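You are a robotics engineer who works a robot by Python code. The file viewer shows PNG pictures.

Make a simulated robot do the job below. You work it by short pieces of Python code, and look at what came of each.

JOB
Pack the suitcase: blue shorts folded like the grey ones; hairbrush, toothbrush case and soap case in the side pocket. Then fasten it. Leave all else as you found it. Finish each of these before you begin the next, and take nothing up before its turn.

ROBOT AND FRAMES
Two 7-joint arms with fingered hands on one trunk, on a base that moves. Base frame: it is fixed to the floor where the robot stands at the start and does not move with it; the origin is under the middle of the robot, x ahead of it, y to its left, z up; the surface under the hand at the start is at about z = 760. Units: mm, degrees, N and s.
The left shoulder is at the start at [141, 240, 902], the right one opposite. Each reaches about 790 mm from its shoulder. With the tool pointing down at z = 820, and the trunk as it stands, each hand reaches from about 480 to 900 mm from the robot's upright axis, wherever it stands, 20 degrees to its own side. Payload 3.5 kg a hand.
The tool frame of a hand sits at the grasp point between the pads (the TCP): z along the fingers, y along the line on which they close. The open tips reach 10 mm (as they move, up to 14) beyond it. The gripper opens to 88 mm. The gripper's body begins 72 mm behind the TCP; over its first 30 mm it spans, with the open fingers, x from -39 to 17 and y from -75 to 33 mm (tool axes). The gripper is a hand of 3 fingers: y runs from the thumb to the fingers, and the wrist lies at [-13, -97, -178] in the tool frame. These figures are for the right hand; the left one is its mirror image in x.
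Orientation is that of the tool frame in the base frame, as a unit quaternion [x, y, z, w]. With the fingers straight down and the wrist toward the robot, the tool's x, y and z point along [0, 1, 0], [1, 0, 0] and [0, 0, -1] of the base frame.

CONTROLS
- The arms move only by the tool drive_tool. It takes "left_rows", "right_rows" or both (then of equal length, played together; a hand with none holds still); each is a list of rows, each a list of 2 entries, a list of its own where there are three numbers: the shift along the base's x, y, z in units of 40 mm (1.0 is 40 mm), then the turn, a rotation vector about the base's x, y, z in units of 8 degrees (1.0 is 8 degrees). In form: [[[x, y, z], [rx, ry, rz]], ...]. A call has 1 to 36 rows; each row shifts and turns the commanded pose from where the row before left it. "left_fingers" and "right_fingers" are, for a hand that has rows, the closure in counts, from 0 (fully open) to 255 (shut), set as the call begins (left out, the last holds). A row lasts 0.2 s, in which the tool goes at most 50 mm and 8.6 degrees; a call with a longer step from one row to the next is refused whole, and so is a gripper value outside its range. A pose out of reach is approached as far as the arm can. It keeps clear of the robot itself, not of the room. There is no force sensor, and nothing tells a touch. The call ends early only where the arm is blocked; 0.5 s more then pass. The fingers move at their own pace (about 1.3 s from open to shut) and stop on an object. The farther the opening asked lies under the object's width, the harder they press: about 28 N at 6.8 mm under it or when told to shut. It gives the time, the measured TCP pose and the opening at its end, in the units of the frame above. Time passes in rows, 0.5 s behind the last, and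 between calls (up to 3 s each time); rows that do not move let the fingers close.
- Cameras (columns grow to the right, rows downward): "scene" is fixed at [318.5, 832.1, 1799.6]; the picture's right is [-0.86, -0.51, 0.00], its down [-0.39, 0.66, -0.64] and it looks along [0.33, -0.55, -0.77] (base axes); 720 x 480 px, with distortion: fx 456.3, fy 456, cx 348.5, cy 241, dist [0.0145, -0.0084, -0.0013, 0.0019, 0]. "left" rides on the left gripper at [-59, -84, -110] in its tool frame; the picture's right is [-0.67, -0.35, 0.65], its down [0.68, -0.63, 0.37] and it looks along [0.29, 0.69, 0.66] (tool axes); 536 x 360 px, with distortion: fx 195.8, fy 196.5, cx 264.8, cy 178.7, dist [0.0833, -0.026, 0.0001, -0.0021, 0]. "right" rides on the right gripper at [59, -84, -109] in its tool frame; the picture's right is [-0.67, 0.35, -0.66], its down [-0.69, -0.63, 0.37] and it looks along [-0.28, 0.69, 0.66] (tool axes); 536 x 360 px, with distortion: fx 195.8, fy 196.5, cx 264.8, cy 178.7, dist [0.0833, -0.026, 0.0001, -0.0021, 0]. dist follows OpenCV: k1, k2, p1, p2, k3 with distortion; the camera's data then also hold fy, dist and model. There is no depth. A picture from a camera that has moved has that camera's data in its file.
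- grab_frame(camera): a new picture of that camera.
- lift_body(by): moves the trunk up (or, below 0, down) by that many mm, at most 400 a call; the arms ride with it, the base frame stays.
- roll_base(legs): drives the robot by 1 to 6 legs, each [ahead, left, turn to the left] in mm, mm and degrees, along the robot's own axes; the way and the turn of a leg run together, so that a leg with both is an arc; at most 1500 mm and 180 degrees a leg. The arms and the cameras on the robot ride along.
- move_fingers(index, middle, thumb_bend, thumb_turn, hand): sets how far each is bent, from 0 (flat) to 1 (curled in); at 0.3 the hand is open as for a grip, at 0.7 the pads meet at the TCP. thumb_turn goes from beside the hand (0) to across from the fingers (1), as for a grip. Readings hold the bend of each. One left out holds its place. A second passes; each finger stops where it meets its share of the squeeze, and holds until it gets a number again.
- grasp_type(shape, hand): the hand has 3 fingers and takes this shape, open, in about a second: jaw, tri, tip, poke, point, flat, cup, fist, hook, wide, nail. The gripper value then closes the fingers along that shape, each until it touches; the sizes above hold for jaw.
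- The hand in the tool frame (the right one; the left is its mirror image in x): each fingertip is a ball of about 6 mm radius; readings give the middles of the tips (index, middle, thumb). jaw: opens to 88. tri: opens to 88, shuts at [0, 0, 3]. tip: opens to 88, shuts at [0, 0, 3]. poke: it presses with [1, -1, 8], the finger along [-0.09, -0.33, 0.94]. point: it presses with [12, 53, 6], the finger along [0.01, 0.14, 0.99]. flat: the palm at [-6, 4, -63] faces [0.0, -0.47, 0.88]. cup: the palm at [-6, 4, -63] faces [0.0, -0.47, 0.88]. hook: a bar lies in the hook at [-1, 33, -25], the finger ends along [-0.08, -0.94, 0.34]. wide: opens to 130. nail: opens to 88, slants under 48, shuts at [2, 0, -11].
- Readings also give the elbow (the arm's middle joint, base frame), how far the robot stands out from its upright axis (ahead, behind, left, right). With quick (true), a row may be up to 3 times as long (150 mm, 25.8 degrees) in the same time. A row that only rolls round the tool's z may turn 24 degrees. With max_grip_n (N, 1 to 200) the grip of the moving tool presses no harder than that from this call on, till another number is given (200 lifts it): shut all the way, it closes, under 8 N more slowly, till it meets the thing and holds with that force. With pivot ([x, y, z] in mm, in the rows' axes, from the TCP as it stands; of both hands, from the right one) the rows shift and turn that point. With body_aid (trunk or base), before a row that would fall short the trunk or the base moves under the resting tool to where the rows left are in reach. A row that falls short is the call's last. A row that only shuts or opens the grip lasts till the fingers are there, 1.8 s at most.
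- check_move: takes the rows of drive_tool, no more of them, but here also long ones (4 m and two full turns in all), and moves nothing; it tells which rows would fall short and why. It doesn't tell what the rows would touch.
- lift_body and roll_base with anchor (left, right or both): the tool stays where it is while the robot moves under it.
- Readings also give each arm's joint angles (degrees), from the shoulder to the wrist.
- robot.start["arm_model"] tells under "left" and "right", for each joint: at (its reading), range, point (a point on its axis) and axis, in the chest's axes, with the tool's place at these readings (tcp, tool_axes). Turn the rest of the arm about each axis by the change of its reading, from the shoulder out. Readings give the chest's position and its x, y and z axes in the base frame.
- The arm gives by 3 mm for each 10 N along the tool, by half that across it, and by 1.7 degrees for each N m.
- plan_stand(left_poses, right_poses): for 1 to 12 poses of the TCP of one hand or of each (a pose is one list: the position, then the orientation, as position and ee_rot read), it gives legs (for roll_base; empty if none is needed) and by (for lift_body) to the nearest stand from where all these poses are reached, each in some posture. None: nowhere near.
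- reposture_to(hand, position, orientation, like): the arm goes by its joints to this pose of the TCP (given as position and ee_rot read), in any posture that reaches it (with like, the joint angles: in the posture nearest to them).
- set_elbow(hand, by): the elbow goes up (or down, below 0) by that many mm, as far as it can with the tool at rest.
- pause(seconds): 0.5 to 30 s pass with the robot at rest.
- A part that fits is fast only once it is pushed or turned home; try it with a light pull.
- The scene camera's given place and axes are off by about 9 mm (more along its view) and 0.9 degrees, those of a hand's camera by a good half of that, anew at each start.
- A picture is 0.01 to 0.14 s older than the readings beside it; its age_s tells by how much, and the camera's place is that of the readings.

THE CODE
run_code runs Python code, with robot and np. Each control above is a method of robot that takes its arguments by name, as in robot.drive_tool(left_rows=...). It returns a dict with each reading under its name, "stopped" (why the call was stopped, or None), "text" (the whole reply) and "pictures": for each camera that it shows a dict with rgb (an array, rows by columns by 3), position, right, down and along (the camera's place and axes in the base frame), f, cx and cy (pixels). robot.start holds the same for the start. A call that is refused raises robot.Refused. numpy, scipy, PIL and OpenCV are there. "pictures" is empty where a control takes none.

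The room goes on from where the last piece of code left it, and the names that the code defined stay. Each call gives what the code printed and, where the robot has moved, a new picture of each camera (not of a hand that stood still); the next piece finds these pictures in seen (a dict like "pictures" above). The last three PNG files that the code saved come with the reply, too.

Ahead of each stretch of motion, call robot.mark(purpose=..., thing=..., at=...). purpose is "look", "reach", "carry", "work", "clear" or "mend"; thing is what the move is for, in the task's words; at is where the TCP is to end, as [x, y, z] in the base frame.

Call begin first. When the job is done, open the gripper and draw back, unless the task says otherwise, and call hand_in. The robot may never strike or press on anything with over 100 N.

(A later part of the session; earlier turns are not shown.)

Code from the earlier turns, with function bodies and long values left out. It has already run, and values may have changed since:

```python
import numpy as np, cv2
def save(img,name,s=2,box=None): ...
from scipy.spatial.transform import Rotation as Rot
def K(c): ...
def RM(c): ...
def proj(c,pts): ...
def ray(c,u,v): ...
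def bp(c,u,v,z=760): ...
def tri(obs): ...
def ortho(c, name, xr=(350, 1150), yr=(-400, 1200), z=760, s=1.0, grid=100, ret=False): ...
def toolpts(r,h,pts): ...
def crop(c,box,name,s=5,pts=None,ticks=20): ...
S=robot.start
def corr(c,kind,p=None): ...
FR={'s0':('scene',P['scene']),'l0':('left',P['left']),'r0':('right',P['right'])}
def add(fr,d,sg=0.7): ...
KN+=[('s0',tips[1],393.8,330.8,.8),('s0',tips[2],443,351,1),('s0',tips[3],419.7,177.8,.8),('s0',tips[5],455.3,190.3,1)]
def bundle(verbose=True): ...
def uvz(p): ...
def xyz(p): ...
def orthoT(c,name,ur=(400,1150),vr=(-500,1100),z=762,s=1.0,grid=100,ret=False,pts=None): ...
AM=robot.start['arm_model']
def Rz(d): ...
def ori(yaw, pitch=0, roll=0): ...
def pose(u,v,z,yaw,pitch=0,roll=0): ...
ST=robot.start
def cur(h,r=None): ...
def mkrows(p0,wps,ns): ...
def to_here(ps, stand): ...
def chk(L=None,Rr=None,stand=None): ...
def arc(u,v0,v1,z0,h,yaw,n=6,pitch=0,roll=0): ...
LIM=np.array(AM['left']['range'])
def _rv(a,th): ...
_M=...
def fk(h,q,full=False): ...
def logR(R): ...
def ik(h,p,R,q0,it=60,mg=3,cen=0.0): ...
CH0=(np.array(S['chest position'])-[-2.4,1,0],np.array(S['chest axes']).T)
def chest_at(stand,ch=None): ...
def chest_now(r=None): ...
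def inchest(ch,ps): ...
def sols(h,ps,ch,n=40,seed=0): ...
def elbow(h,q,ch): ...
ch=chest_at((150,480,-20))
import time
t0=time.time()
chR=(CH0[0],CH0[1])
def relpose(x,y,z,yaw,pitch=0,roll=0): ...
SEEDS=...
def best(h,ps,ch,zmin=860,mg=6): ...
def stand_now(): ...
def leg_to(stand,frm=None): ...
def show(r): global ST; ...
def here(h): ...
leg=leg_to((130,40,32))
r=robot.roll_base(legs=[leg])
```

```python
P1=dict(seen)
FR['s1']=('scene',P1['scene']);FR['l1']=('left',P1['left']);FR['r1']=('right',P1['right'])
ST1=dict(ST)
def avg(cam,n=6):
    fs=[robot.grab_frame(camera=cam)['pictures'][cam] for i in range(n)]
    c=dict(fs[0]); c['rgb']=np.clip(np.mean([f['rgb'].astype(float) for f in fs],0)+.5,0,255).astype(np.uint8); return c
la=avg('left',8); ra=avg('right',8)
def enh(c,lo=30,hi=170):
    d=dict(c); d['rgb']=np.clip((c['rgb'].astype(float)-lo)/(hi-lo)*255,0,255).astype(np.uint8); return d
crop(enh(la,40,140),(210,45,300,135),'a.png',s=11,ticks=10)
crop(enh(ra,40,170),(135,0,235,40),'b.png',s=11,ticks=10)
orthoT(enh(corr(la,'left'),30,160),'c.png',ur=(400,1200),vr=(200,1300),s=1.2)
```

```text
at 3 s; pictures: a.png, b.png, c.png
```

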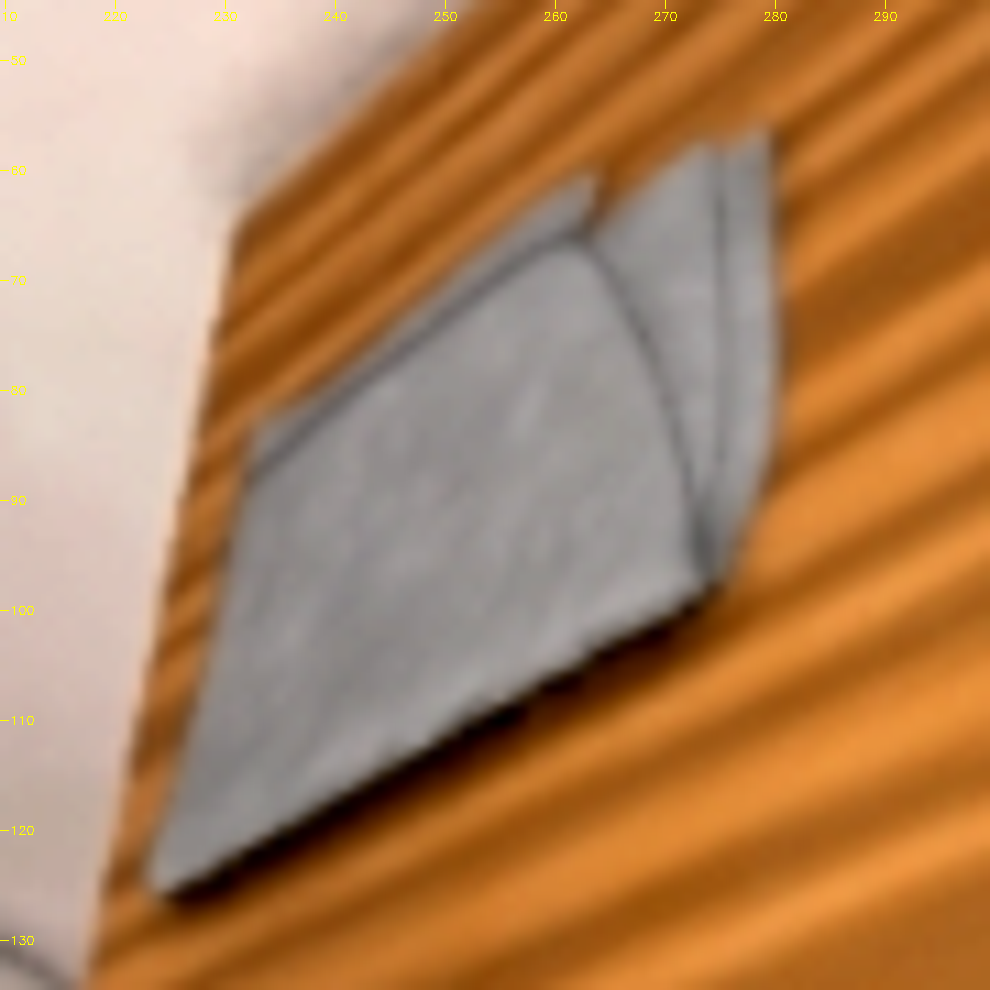

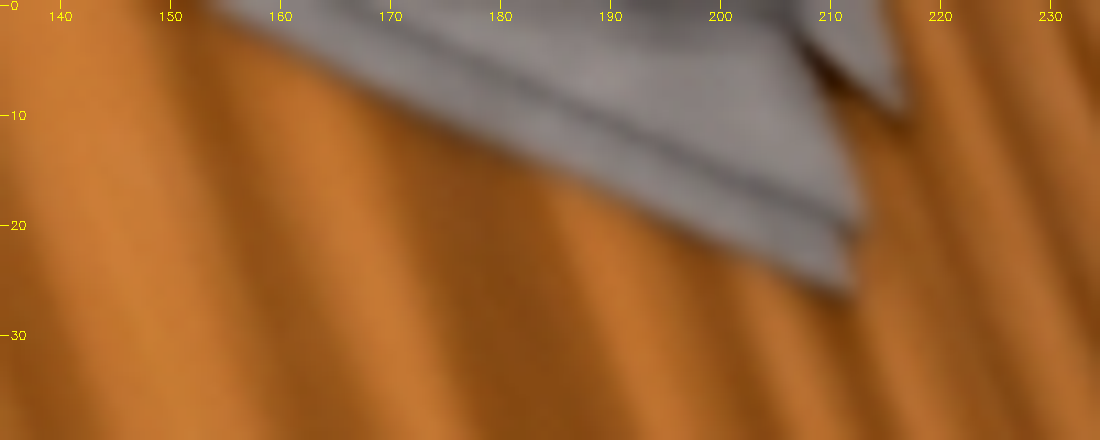

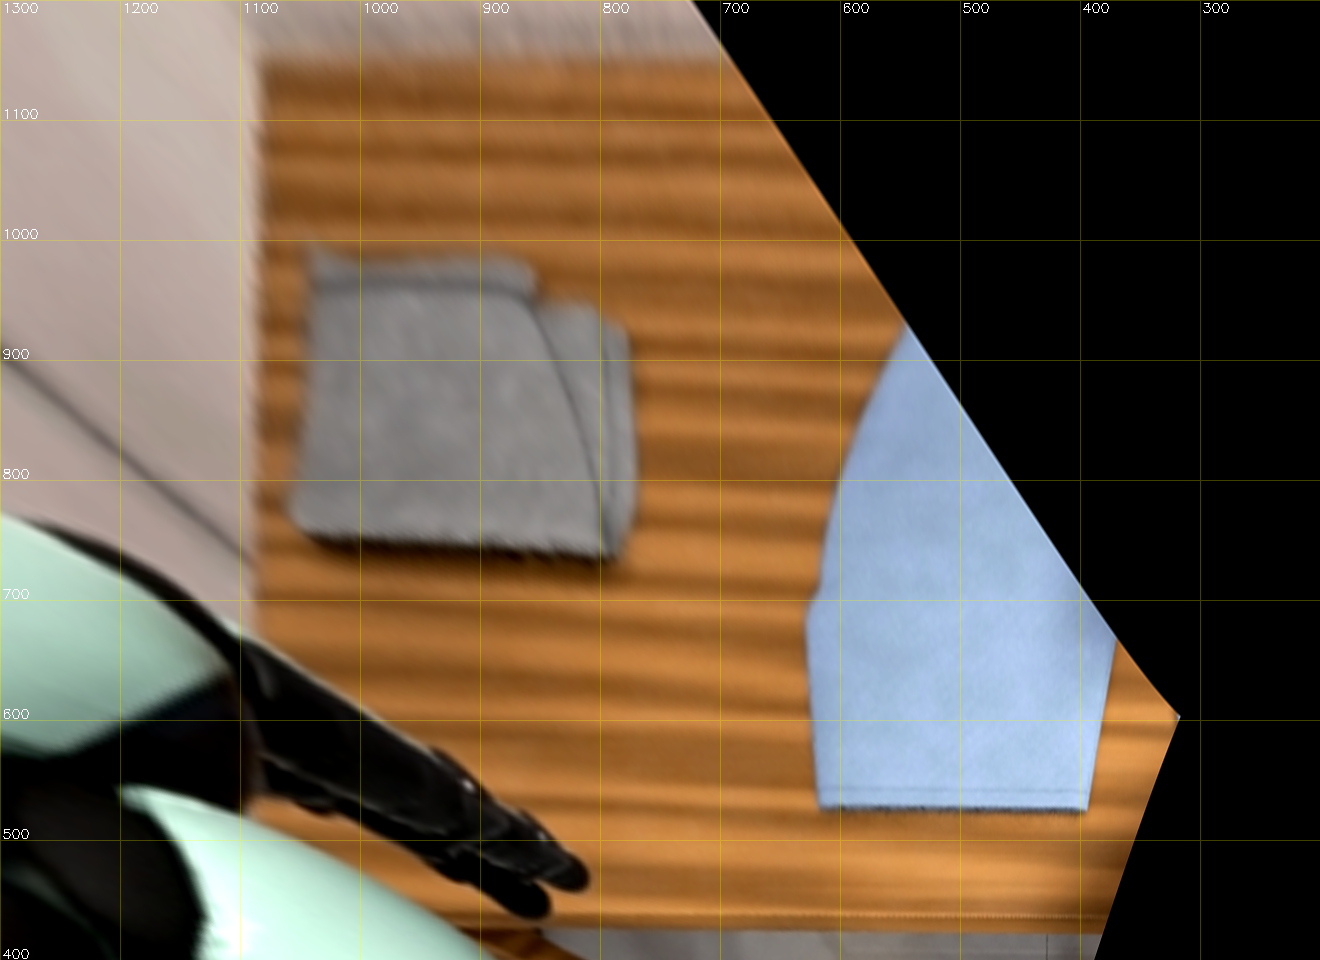

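```python
l1=corr(la,'left')
for u,v in [(335,316),(250,298),(320,230),(236,300),(222,145)]: print((u,v),uvz(bp(l1,u,v,0)))
for z in (450,700,760): print(z,[uvz(bp(l1,u,v,z)) for u,v in [(196,322),(193,358),(140,307)]])
crop(ra,(0,0,320,330),'a.png',s=4)
crop(la,(300,0,536,160),'b.png',s=6)
tips1=toolpts(ST,'right',ST['right_fingertips'])
crop(corr(P1['scene'],'scene'),(300,290,440,400),'c.png',s=8,pts=tips1)
```

```text
(335, 316) [ 85.9 986.3   0. ]
(250, 298) [  96.5 1560.8    0. ]
(320, 230) [ 489.1 1030.9    0. ]
(236, 300) [  72.4 1693.5    0. ]
(222, 145) [1607.2 2242.3    0. ]
450 [array([  30.2, 1455.8,  450. ]), array([ -85.3, 1428.4,  450. ]), array([  18.9, 2092.9,  450. ])]
700 [array([ 106.6, 1089.2,  700. ]), array([  35.1, 1072.3,  700. ]), array([  99.6, 1484. ,  700. ])]
760 [array([ 125. , 1001.3,  760. ]), array([ 63.9, 986.8, 760. ]), array([ 119. , 1337.9,  760. ])]
at 3 s; pictures: a.png, b.png, c.png
```

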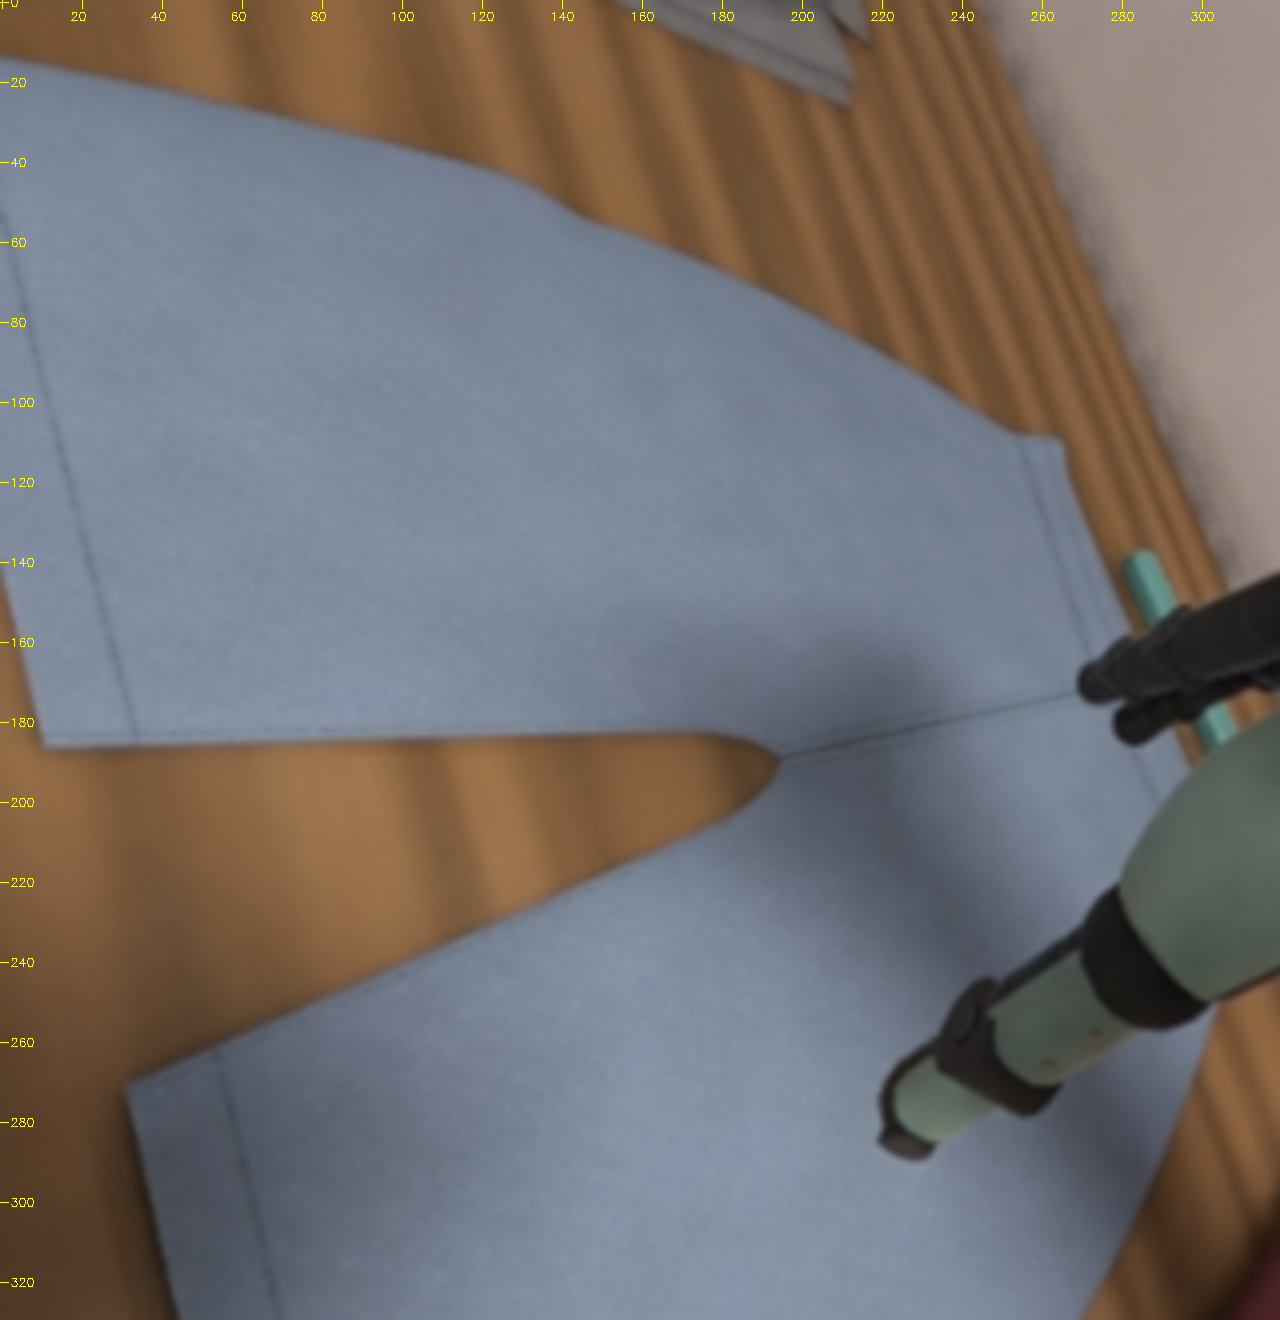

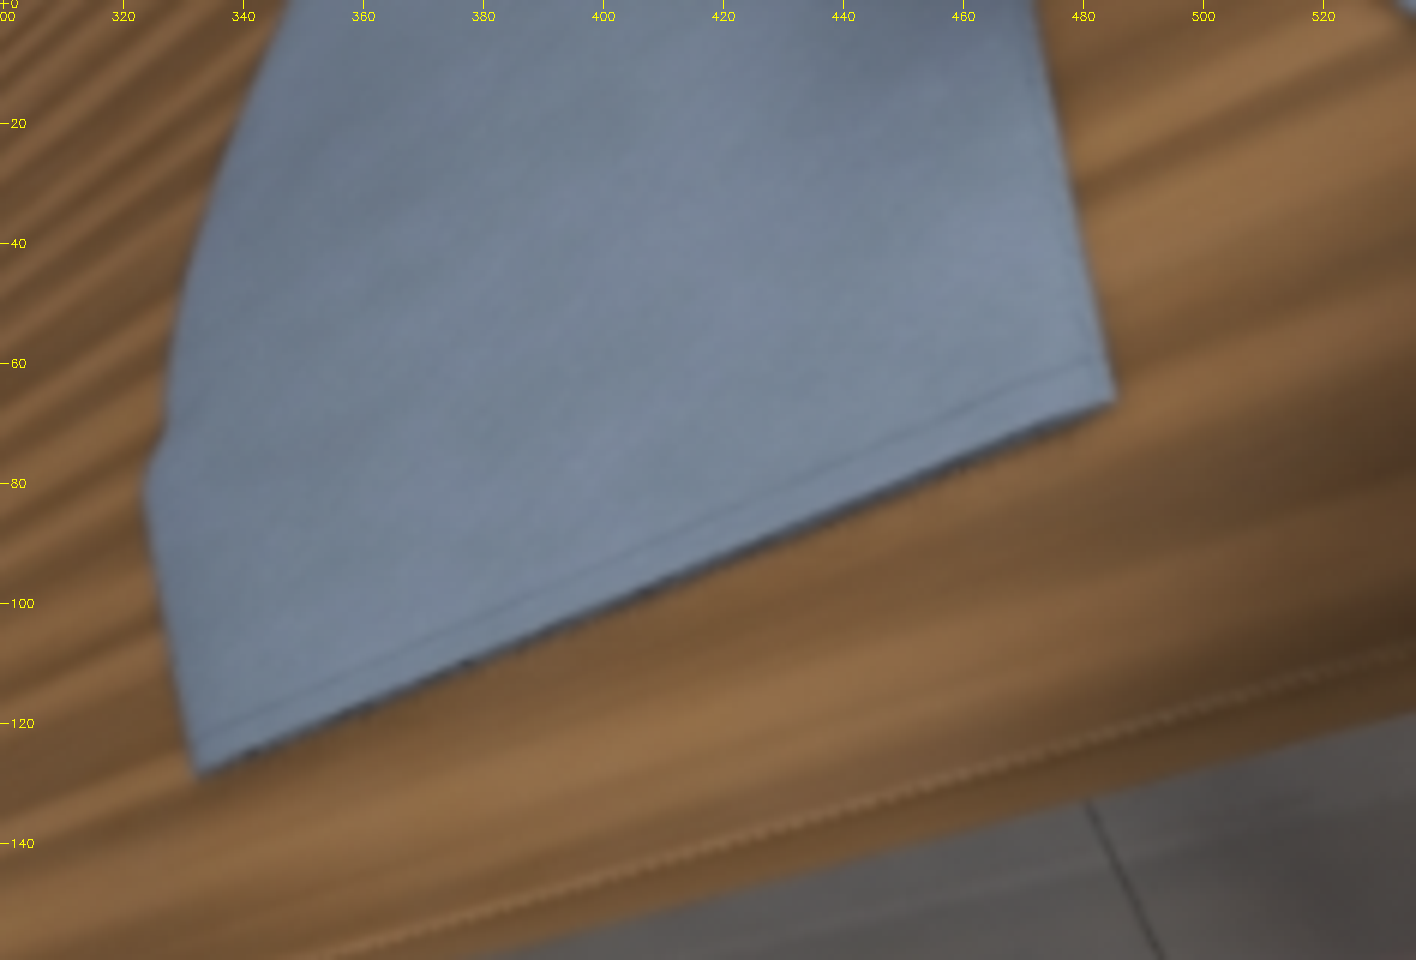

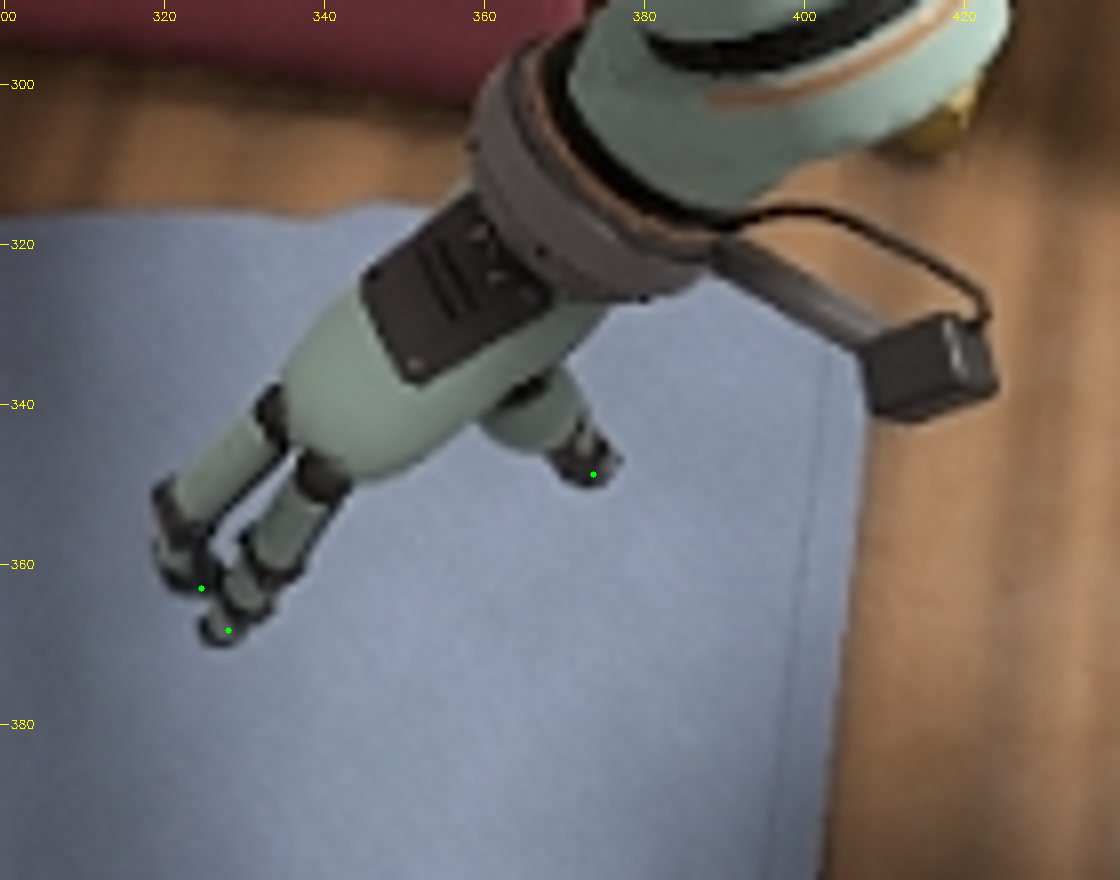

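```python
FR['l1']=('left',la);FR['r1']=('right',ra)
add('r1',dict(T_hemLi=(10.5,186.3),T_hemRi=(30.8,271.5),T_crotch=(194.8,189.3),T_wL=(265.3,109),T_wbL=(254,107.5)),.7)
add('l1',dict(T_hemLo=(332.5,129),T_hemLi=(485.5,66.2)),.7)
add('s0',dict(T_crotch=(315.3,420.8)),.5)
KN+=[('s1',tips1[0],327.3,368.5,.7),('s1',tips1[2],373.3,348.3,1)]
PT,so=bundle()
for n,p in PT.items(): print(n,uvz(p))
ch=chest_now()
for h,ps in [('right',pose(965,175,770,0)),('right',pose(965,175,770,20)),('left',pose(545,100,770,0)),('left',pose(545,100,770,-30))]:
    print(h,uvz(ps[0]))
    for q in sorted(sols(h,ps,ch,n=60),key=lambda q:(q[5]>0,q[0])): print('  ',q,uvz(elbow(h,q,ch)))
```

```text
{'scene': array([ 3. , -3.9,  1.9,  0.4, -0.8, -0.4]), 'left': array([-5.5, -4.5, -3.2,  0.2, -0.4,  0. ]), 'right': array([-1. ,  2.5, -5.1,  0.5, -0.1, -0. ])} zt 760.9639431833415 +- 1.8017996747183085 rms 0.5637173558727153
BL [956.2  25.1 847.2]
BR [ 967.3 -436.2  847.6]
FL [629.6  22.8 852.8]
FRt [ 642.1 -438.2  853.8]
T_bump [683.2  64.7 760.9]
T_crotch [706.2 345.2 761. ]
T_hemLi [524.  391.9 760.7]
T_hemLo [525.4 616.1 761. ]
T_hemRi [522.8 303.7 761.3]
T_hemRo [520.9  78.9 761. ]
T_notch [704.6  76.3 761. ]
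T_wL [1001.   531.3  761. ]
T_wR [987.3 154.7 760.9]
T_wbL [953.  531.2 761. ]
T_wbR [947.3 156.6 761. ]
divB [ 960.2 -322.8  765.2]
divT [ 960.6 -325.4  826.7]
hL [ 631.4 -151.9  804.2]
hR [ 633.  -270.9  803.6]
inBR [ 962.7 -431.7  763.4]
latLl [582.1 -41.2 838.7]
latLr [585.9 -78.4 833.8]
latRl [ 591.1 -345.3  830.7]
latRr [ 592.9 -377.2  830.8]
lidBL [962.4  30.9 862.6]
lidBR [ 977.4 -435.3  854.6]
right [965. 175. 770.]
   [  86.    30.6    6.7   67.3   39.1 -119.    69.6] [670.4  21.3 794.1]
   [  89.3   50.   -25.9   67.5   66.9 -111.2   85.4] [698.8 -45.2 843.8]
   [  90.    17.2   28.3   67.6   13.7 -114.2   52.5] [643.1  77.6 790.5]
   [  99.6    5.2   53.6   68.2  -16.  -100.8   32.5] [612.7 134.3 818.8]
   [102.3  62.1 -59.3  68.3  82.8 -95.4  90.8] [706.4 -72.4 911. ]
   [ 133.4   62.6 -118.1   68.3  102.9  -66.    89.3] [ 689.3  -52.5 1014.5]
   [134.4   3.2 120.1  68.3 -83.2 -55.2   3.7] [582.  174.7 971.3]
   [ 143.3   56.1 -140.5   67.8  114.3  -53.    84.7] [ 673.5  -24.1 1047.5]
   [ 86.1  29.9   7.8  67.3 137.3 118.9 168.2] [669.2  24.2 793.3]
   [ 93.   12.2  37.6  67.8 111.4 109.9 153.8] [631.2 100.6 797.5]
   [ 101.6   61.7  -57.8   68.2 -156.    96.2 -147.6] [706.4 -71.8 908.1]
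   [111.5  -0.4  77.2  68.5  90.1  85.4 148.6] [592.9 167.6 865.8]
   [ 134.3   62.3 -119.9   68.4 -111.8   65.  -126.2] [ 688.2  -50.9 1017.3]
   [142.4  10.  138.   67.9  51.4  42.4 163.3] [ 588.9  155.1 1015.1]
right [965. 175. 770.]
   [  84.3   31.    12.7   68.8   45.7 -113.7   46.1] [670.6  12.5 787.8]
   [ 87.6  55.6 -27.5  69.1  74.5 -97.4  61.6] [700.8 -73.8 850.1]
   [  96.1   10.    49.8   69.6    5.4 -107.1   17.6] [628.1 111.1 807.9]
   [100.9  66.6 -59.5  69.8  87.1 -80.7  64.6] [704.8 -96.6 914.3]
   [121.3  69.7 -96.6  70.1  98.4 -62.9  63.7] [697.8 -91.4 979.2]
   [139.6  10.6 131.6  69.6 -77.2 -53.1 -28.3] [ 597.5  151.8 1004.7]
   [ 143.5   60.6 -140.8   69.3  119.8  -39.9   54.3] [ 675.9  -48.  1047.5]
   [ 83.5  36.3   4.7  68.8 159.9 111.9 157.7] [679.   -9.2 794.8]
   [ 90.6  16.2  36.7  69.4 126.9 112.  135.1] [642.4  79.6 791.5]
   [  95.    63.4  -47.2   69.5 -147.8   86.9 -166.7] [704.7 -91.7 890.4]
   [112.    2.2  80.2  70.1 100.5  90.2 122.1] [603.3 159.6 870.2]
   [ 141.8   62.2 -136.4   69.5  -85.5   42.3 -145.7] [ 678.9  -54.8 1041.5]
   [142.2  13.2 137.5  69.4  70.4  48.4 125.4] [ 600.3  142.9 1019. ]
left [545. 100. 770.]
   [ 102.6    2.5  -56.7  114.5  102.6 -151.8  139.8] [441.6 370.6 821.5]
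   [ 113.8    9.2  -64.1  114.9   98.6 -131.7  135.1] [450.3 392.6 883.2]
   [ 165.1   16.2 -102.4  115.3   94.7  -60.3  127.6] [ 381.6  328.3 1125.7]
   [ 104.1    3.5  -57.6  114.5  160.1  148.8 -162.8] [443.4 374.4 829.4]
   [ 135.7   16.9  -80.1  115.4 -145.3   99.4 -110. ] [ 439.3  394.7 1002.1]
   [ 163.9   16.4 -101.5  115.3 -118.7   61.9  -85.7] [ 384.7  332.2 1121.8]
left [545. 100. 770.]
   [  75.3  -14.7  -37.3  115.3   90.4 -160.    88.2] [380.  292.1 708.4]
   [  98.     8.6  -52.3  116.5   89.5 -120.9   88.3] [428.7 406.  805.5]
   [ 164.9   22.  -109.   117.2   80.5  -32.4   95.5] [ 372.7  358.1 1132.5]
   [ 78.2 -11.2 -38.9 115.5 138.6 154.7 136.5] [388.7 310.3 716.4]
   [ 85.6  -3.  -43.5 115.9 159.9 141.5 158.1] [407.8 352.6 743.7]
   [ 128.6   24.3  -77.6  117.4 -136.7   77.8 -134.4] [429.9 442.8 976.4]
   [ 166.7   21.3 -110.5  117.2 -115.7   30.1  -99. ] [ 368.8  351.  1137.7]
at 3 s; pictures: none, as the robot has not moved
```

```python
def q_now(h): return np.array(ST[h+'_joint angles'],float)
def world(h,q,ch):
    T,R,pts,_=fk(h,q,True); return ch[0]+ch[1]@T, ch[1]@R, ch[0]+pts@ch[1].T
print('model err',[np.round(world(h,q_now(h),ch)[0]-cur(h)[0],1) for h in('left','right')])
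pl=pose(549,97,850,-10)
qL,ep,er=ik('left',*inchest(ch,pl),[135,18,-80,115,95,-90,125]); print(qL,ep,er)
for t in np.linspace(0,1,9):
    q=q_now('left')*(1-t)+qL*t; T,R,pts=world('left',q,ch); print(round(t,2),uvz(T),'elbow',uvz(pts[3]),'wrist',uvz(pts[5]),'z',np.round(R[:,2],2))
print(chk(None,[pose(962,174,850,0),pose(962,174,768,0),pose(962,235,895,0,10)])['text'])
print(chk([pose(500,400,930,10),pl,pose(549,97,768,-10)],[pose(962,174,850,0),pose(962,174,850,0),pose(962,174,768,0)])['text'])
```

```text
model err [array([-0.8, -4.5,  1.8]), array([-0.6, -4.3,  3.1])]
[142.1  23.2 -72.8 112.2 104.4 -92.8 111.6] 0.0011208716725111788 0.00015428757352369514
0.0 [265.3 580.5 995.8] elbow [-16.4 578.3 963.8] wrist [ 176.2  539.5 1173.4] z [ 0.  0. -1.]
0.12 [273.9 608.4 961.2] elbow [-16.8 586.2 905.2] wrist [ 162.3  590.9 1129.7] z [ 0.2 -0.1 -1. ]
0.25 [319.7 614.2 923.6] elbow [ 18.9 599.5 846.6] wrist [ 187.8  631.1 1076.8] z [ 0.4 -0.3 -0.9]
0.38 [398.2 583.2 901.5] elbow [ 89.  611.  806.1] wrist [ 258.   640.3 1036.6] z [ 0.5 -0.5 -0.8]
0.5 [485.3 506.5 905. ] elbow [181.5 611.8 797.9] wrist [ 353.9  601.  1027.4] z [ 0.5 -0.6 -0.7]
0.62 [548.8 389.3 923.5] elbow [277.9 593.7 827.1] wrist [ 439.9  507.  1047.8] z [ 0.3 -0.7 -0.7]
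0.75 [570.1 256.6 930.7] elbow [358.1 552.6 888.2] wrist [ 484.4  372.8 1073.2] z [ 0.1 -0.6 -0.8]
0.88 [559.1 147.2 904.1] elbow [407.  489.5 967.4] wrist [ 481.7  232.3 1071.2] z [ 0.  -0.4 -0.9]
1.0 [549.  97. 850.] elbow [ 417.9  410.4 1047. ] wrist [ 455.7  126.3 1027.8] z [ 0. -0. -1.]
every row is in reach
right fingertips at the last pose, as now bent (base frame): [[868.0, 569.0, 904.0], [874.0, 557.0, 903.0], [778.0, 531.0, 887.0]]
left hand would fall short: row 2, 3 (row 2: joint 2 at its end (1 is at the shoulder); short by 256.0 mm and 16.0 degrees; another posture of the arm reaches the last pose; with body_aid the robot looks for a place from which the rows are in reach)
left fingertips at the last pose, as now bent (base frame): [[532.0, 280.0, 768.0], [531.0, 294.0, 767.0], [434.0, 268.0, 769.0]]
right fingertips at the last pose, as now bent (base frame): [[890.0, 512.0, 768.0], [896.0, 499.0, 767.0], [798.0, 474.0, 769.0]]
at 3 s; pictures: scene
```

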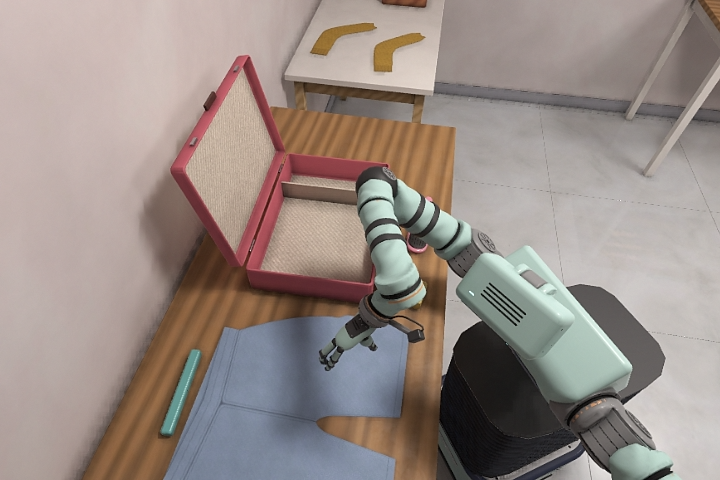

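```python
from scipy.spatial.transform import Slerp
CMD={h:cur(h) for h in ('left','right')}
def ang(Ra,Rb): return np.degrees(np.linalg.norm(Rot.from_matrix(Ra@Rb.T).as_rotvec()))
def plan(L=None,R=None,step=42,rot=7.5,start=None):
    W={h:w for h,w in (('left',L),('right',R)) if w is not None}
    n=len(next(iter(W.values()))); start=start or CMD
    steps=step if isinstance(step,(list,tuple)) else [step]*n
    ns=[]
    for i in range(n):
        m=1
        for h,w in W.items():
            a=start[h] if i==0 else w[i-1]; b=w[i]
            m=max(m,int(np.ceil(np.linalg.norm(b[0]-a[0])/steps[i]-1e-6)),int(np.ceil(ang(a[1],b[1])/rot-1e-6)))
        ns.append(m)
    return {h+'_rows':mkrows(start[h],w,ns) for h,w in W.items()},W
def cnt(mm): return int(round(255*(1-mm/88)))
def go(L=None,R=None,step=42,rot=7.5,lf=None,rf=None,test=False,hold=0,**kw):
    rows,W=plan(L,R,step,rot)
    for k in rows: rows[k]+= [[[0,0,0],[0,0,0]]]*hold
    c=robot.check_move(**rows)
    if test or 'every row is in reach' not in c['text']:
        print('rows',[len(v) for v in rows.values()],c['text'].split('left fingertips')[0].split('right fingertips')[0]); 
        if not test: raise RuntimeError('not moved')
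        return
    if lf is not None: kw['left_fingers']=lf
    if rf is not None: kw['right_fingers']=rf
    r=robot.drive_tool(**rows,**kw); show(r)
    for h,w in W.items():
        CMD[h]=w[-1] if r['stopped'] is None else cur(h)
        print(h,'err uvz',uvz(cur(h)[0]-w[-1][0]),'deg %.1f'%ang(cur(h)[1],w[-1][1]),'tips',np.array(ST[h+'_fingertips']).ravel())
    return r
def mark(purpose,thing,ps): robot.mark(purpose=purpose,thing=thing,at=[float(x) for x in ps[0]])
def quat(R): return [float(x) for x in Rot.from_matrix(R).as_quat()]
def repost(h,ps,like):
    r=robot.reposture_to(hand=h,position=[float(x) for x in ps[0]],orientation=quat(ps[1]),like=[float(x) for x in like]); show(r); CMD[h]=ps if r['stopped'] is None else cur(h); return r
mark('reach','blue shorts',pose(960,174,768,0))
r=go(R=[pose(860,205,900,10),pose(960,174,815,0)],rf=cnt(32))
pl=pose(550,97,850,-10)
mark('reach','blue shorts',pose(550,97,768,-10))
r=repost('left',pl,qL)
```

```text
stopped: None t 6.4 stand [138.3  39.5  32.4]
left uvz [267.9 583.9 994.3] open 88.0 q [ -14.8   96.6   99.5  117.2  153.5 -133.1   84.3] elbow [-18.5 576.3 965.4]
right uvz [960.5 174.1 816.5] open 30.3 q [ 128.1   67.2  -97.3   69.8 -127.6   82.5 -136.8] elbow [ 692.   -76.7 1005.5]
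right err uvz [0.5 0.1 1.5] deg 0.1 tips [  5.1  22.8   3.4  -9.1  21.7   4.4   0.4 -22.7   2.5]
Traceback (most recent call last):
  File "code16", line 41, in <module>
    r=repost('left',pl,qL)
  File "code16", line 36, in repost
    r=robot.reposture_to(hand=h,position=[float(x) for x in ps[0]],orientation=quat(ps[1]),like=[float(x) for x in like]); show(r); CMD[h]=ps if r['stopped'] is None else cur(h); return r
Refused: it found no way there; nothing moved
at 6 s; pictures: scene, right
```

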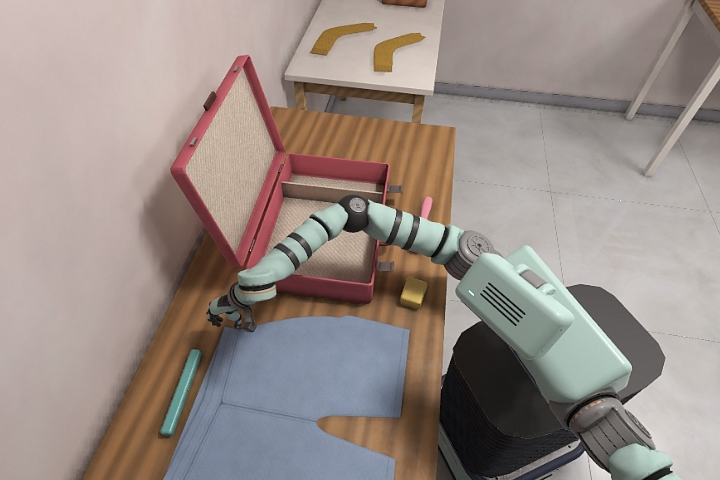

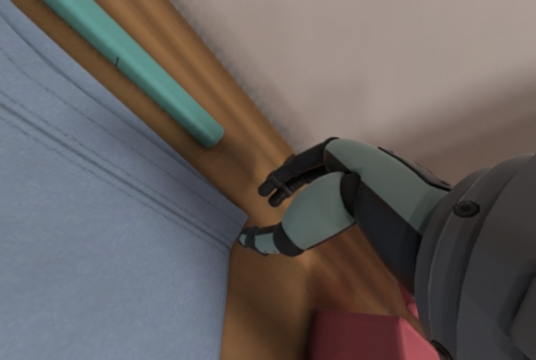

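```python
P2=dict(seen); ST2=dict(ST)
ch=chest_now()
for w in ([pose(450,450,930,20)],[pose(520,330,900,0)],[pose(450,600,900,32),pose(620,450,880,10),pose(560,200,880,0),pl],[pose(450,550,1100,32),pose(620,400,1000,10),pl],[pose(550,97,850,-10)],[pose(550,97,850,-30)]):
    print(chk(w)['text'].split('left fingertips')[0])
print(robot.plan_stand(left_poses=[list(map(float,pl[0]))+quat(pl[1])])['text'])
```

```text
every row is in reach

left hand would fall short: row 1 (row 1: joint 2 at its end (1 is at the shoulder); short by 9.0 mm and 1.0 degrees; another posture of the arm reaches the last pose; with body_aid the robot looks for a place from which the rows are in reach)

left hand would fall short: row 2, 3, 4 (row 2: joint 2 at its end (1 is at the shoulder); short by 38.0 mm and 4.0 degrees; another posture of the arm reaches the last pose; with body_aid the robot looks for a place from which the rows are in reach)

left hand would fall short: row 2, 3 (row 2: joint 2 at its end (1 is at the shoulder); short by 124.0 mm and 11.0 degrees; another posture of the arm reaches the last pose; with body_aid the robot looks for a place from which the rows are in reach)

left hand would fall short: row 1 (row 1: the arm would meet the robot's body; short by 289.0 mm and 21.0 degrees; another posture of the arm reaches the last pose; with body_aid the robot looks for a place from which the rows are in reach)

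left hand would fall short: row 1 (row 1: the arm would meet the robot's body; short by 264.0 mm and 28.0 degrees; another posture of the arm reaches the last pose; with body_aid the robot looks for a place from which the rows are in reach)

legs: []
by: 0.0
at 6 s; pictures: scene
```

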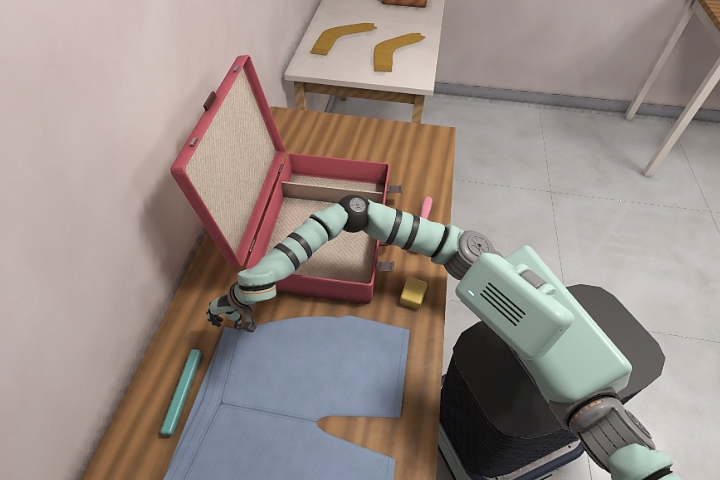

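```python
cands=[(pose(555,130,860,-10),[125,18,-68,112,100,-110,115]),(pose(560,200,870,-10),[125,35,-70,115,100,-95,110]),(pose(560,300,880,0),[110,50,-55,120,110,-105,110]),(pose(520,380,900,10),[100,60,-45,120,110,-110,100])]
for ps,s in cands:
    q,ep,er=ik('left',*inchest(ch,ps),s)
    path=[world('left',q_now('left')*(1-t)+q*t,ch) for t in np.linspace(0,1,9)]
    print(uvz(ps[0]),q,ep,'elbow path',[tuple(np.round(uvz(p[2][3]))) for p in path[4:]])
    try:
        repost('left',ps,q); break
    except robot.Refused as e: print('refused',e)
```

```text
[555. 130. 860.] [ 128.8   23.7  -60.6  114.   106.1 -110.2  111.7] 0.0802427793845199 elbow path [(np.float64(157.0), np.float64(609.0), np.float64(785.0)), (np.float64(251.0), np.float64(596.0), np.float64(799.0)), (np.float64(336.0), np.float64(563.0), np.float64(845.0)), (np.float64(399.0), np.float64(510.0), np.float64(911.0)), (np.float64(429.0), np.float64(440.0), np.float64(986.0))]
refused it found no way there; nothing moved
[560. 200. 870.] [130.8  39.2 -64.7 118.6 107.1 -97.7  99.7] 0.04521549064464348 elbow path [(np.float64(140.0), np.float64(621.0), np.float64(820.0)), (np.float64(221.0), np.float64(616.0), np.float64(834.0)), (np.float64(296.0), np.float64(595.0), np.float64(876.0)), (np.float64(354.0), np.float64(557.0), np.float64(939.0)), (np.float64(385.0), np.float64(503.0), np.float64(1013.0))]
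stopped: None t 10.9 stand [138.3  39.5  32.4]
left uvz [559.4 200.9 869.8] open 88.0 q [131.5  39.5 -64.4 119.3 107.8 -98.1 100.6] elbow [ 380.7  502.8 1020.4]
right uvz [961.6 172.1 816.8] open 30.3 q [ 128.5   67.4  -97.7   70.1 -127.4   82.4 -136.6] elbow [ 694.1  -78.5 1005.9]
at 11 s; pictures: scene, left
```

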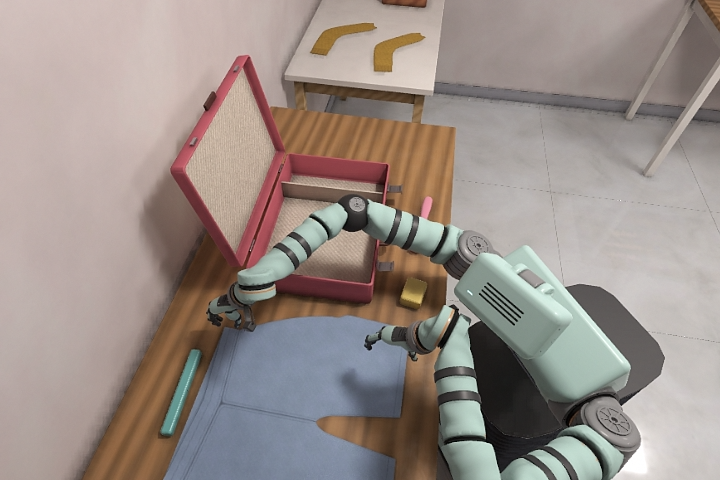

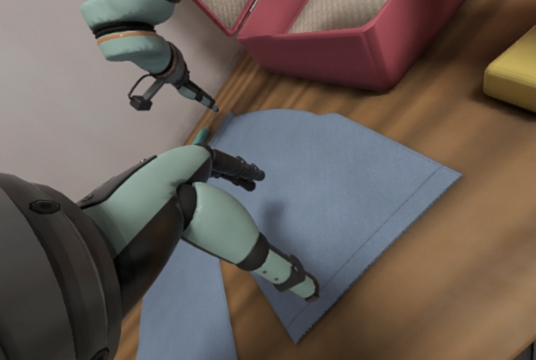

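```python
P3=dict(seen); ST3=dict(ST)
l3=corr(P3['left'],'left'); r2=corr(P2['right'],'right')
crop(P3['left'],(260,90,480,360),'a.png',s=4)
crop(P2['right'],(170,110,310,290),'b.png',s=6,pts=toolpts(ST2,'right',ST2['right_fingertips']))
for yaw in (-10,-25):
    go(L=[pose(550,100,815,yaw),pose(550,98,768,yaw),pose(550,130,880,yaw),pose(550,225,978,yaw)],R=[pose(960,174,815,0),pose(960,174,768,0),pose(960,185,820,0),pose(960,225,878,0,8)],test=True)
```

```text
rows [12, 12] left hand would fall short: row 8, 9, 10, 11, 12 (row 8: the arm would meet the robot's body; short by 39.0 mm and 0.0 degrees; the last pose is in reach with the trunk moved by 50.0 mm; with body_aid the robot looks for a place from which the rows are in reach)

rows [12, 12] left hand would fall short: row 8, 9, 10, 11, 12 (row 8: the arm would meet the robot's body; short by 27.0 mm and 0.0 degrees; the last pose is in reach with the trunk moved by 50.0 mm; with body_aid the robot looks for a place from which the rows are in reach)
at 11 s; pictures: scene, a.png, b.png
```

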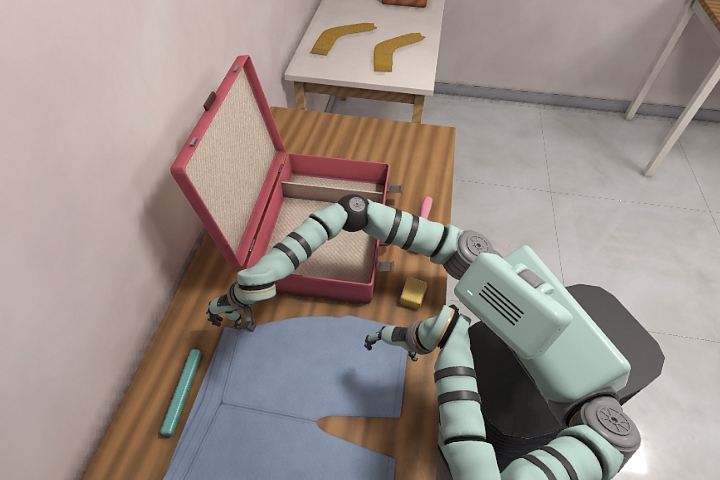

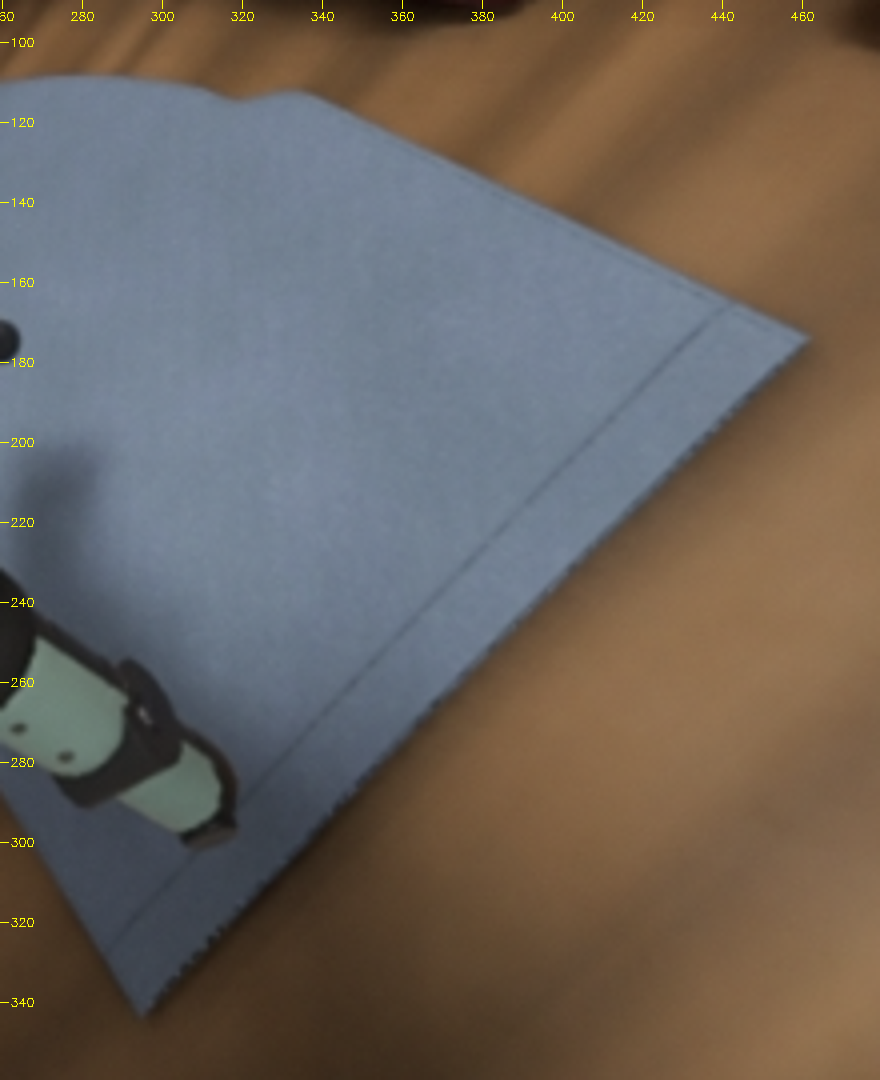

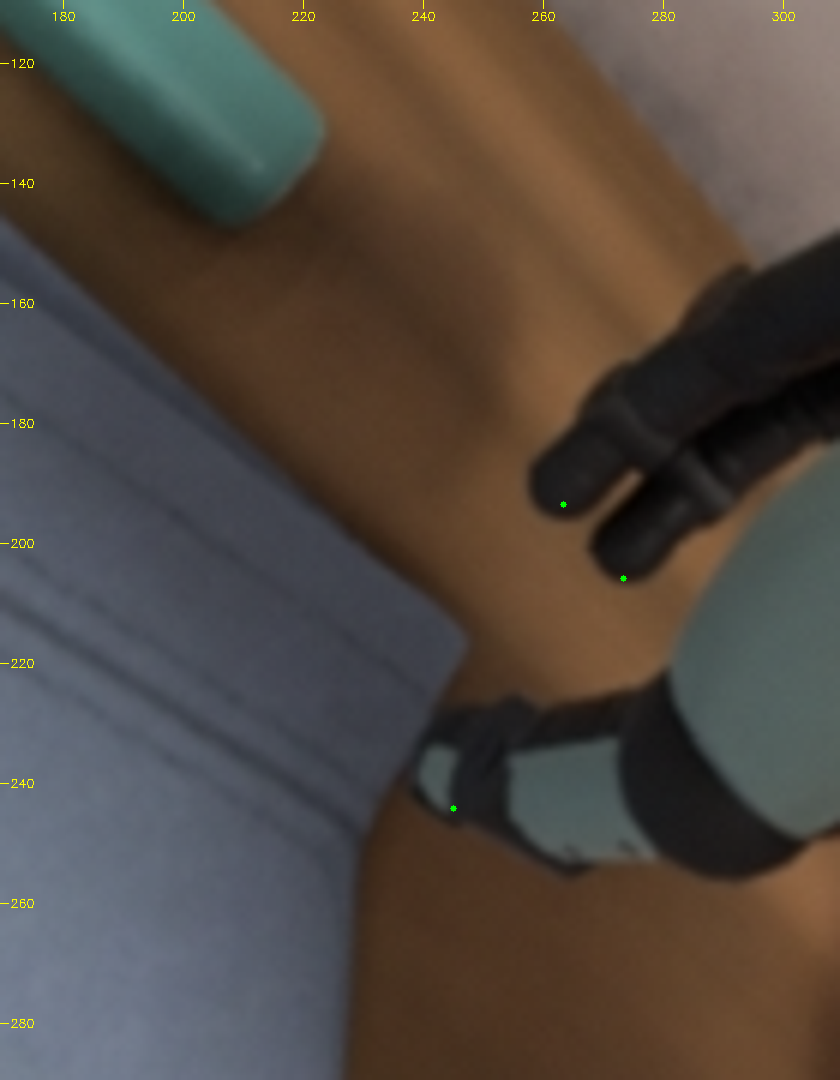

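```python
FR['l3']=('left',P3['left']);FR['r2']=('right',P2['right'])
add('l3',dict(T_hemRo=(462.3,174.1),T_hemRi=(294.8,344.3)),.7); add('l3',dict(T_notch=(319,114.5),T_bump=(335,111.5)),1.5)
add('r2',dict(T_wR=(248,216),T_wbR=(230,249)),1.)
t2=toolpts(ST2,'right',ST2['right_fingertips'])
KN+=[('r2',t2[0],263.4,190,1),('r2',t2[1],273.8,200.5,1)]
PT,so=bundle()
for n,p in PT.items():
    if n.startswith('T_'): print(n,uvz(p))
Rw=[pose(960,174,815,0),pose(960,174,768,0),pose(960,177,800,0),pose(960,195,845,0,4),pose(960,225,878,0,8)]
for yaw in (-10,0):
  for pit,rol in [(0,-45),(-15,-45),(-30,-30),(-25,-55),(0,-60)]:
    print(yaw,pit,rol,end=' ')
    go(L=[pose(550,100,815,yaw),pose(550,98,768,yaw),pose(550,102,810,yaw,pit*.2,rol*.2),pose(550,140,900,yaw,pit*.6,rol*.6),pose(550,225,978,yaw,pit,rol)],R=Rw,test=True)
```

```text
{'scene': array([ 2.2, -5. ,  1.1,  0.4, -0.9, -0.3]), 'left': array([-5.2, -5.8, -3.9,  0.5, -0.3,  0. ]), 'right': array([-0.3,  2. , -6. ,  0.5,  0.1, -0.1])} zt 761.8203396519473 +- 1.4734745620524132 rms 0.5938112878605322
T_bump [682.2  65.5 761.7]
T_crotch [705.3 345.8 761.7]
T_hemLi [522.9 392.5 761.6]
T_hemLo [524.1 616.1 761.8]
T_hemRi [521.6 304.3 762.6]
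T_hemRo [520.1  79.9 761.8]
T_notch [703.8  77.5 761.8]
T_wL [998.9 530.9 761.8]
T_wR [986.5 156.7 761.6]
T_wbL [951.2 530.9 761.8]
T_wbR [946.5 157.9 761.8]
-10 0 -45 rows [13, 13] every row is in reach

-10 -15 -45 rows [13, 13] every row is in reach

-10 -30 -30 rows [13, 13] every row is in reach

-10 -25 -55 rows [15, 15] every row is in reach

-10 0 -60 rows [15, 15] every row is in reach

0 0 -45 rows [13, 13] left hand would fall short: row 11 (row 11: the arm would meet the robot's body; short by 13.0 mm and 2.0 degrees; another posture of the arm reaches the last pose; with body_aid the robot looks for a place from which the rows are in reach)

0 -15 -45 rows [13, 13] every row is in reach

0 -30 -30 rows [13, 13] left hand would fall short: row 9, 10, 11, 12, 13 (row 9: the arm would meet the robot's body; short by 12.0 mm and 2.0 degrees; another posture of the arm reaches the last pose; with body_aid the robot looks for a place from which the rows are in reach)

0 -25 -55 rows [15, 15] every row is in reach

0 0 -60 rows [15, 15] every row is in reach
at 11 s; pictures: scene
```

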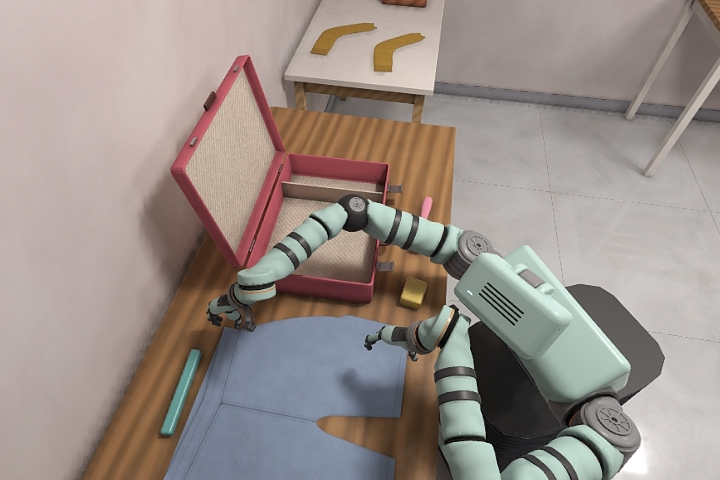

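```python
gl=pose(551,97,768,-10); gr=pose(958,175,768,0)
mark('reach','blue shorts',gl)
r=go(L=[pose(553,115,825,-10),pose(551,97,790,-10),pose(551,97,776,-10),gl],R=[pose(959,175,805,0),pose(958,175,790,0),pose(958,175,776,0),gr],step=[28,20,14,8],lf=cnt(32))
```

```text
stopped: None t 12.9 stand [138.3  39.5  32.4]
left uvz [549.9  96.1 771.8] open 31.3 q [130.4  18.  -76.4 115.8  91.6 -96.9 118.1] elbow [440.7 406.9 978.2]
right uvz [958.7 174.6 772.2] open 30.4 q [ 123.5   67.2  -97.6   72.7 -129.5   78.  -130.3] elbow [695.5 -80.  986.9]
left err uvz [-1.1 -0.9  3.8] deg 0.2 tips [ -5.7  22.2   3.3   8.8  21.2   2.6   0.3 -21.9   2.1]
right err uvz [ 0.7 -0.4  4.2] deg 0.4 tips [  5.1  22.8   3.4  -8.6  22.1   3.7  -0.7 -22.5   3.5]
at 13 s; pictures: scene, right, left
```

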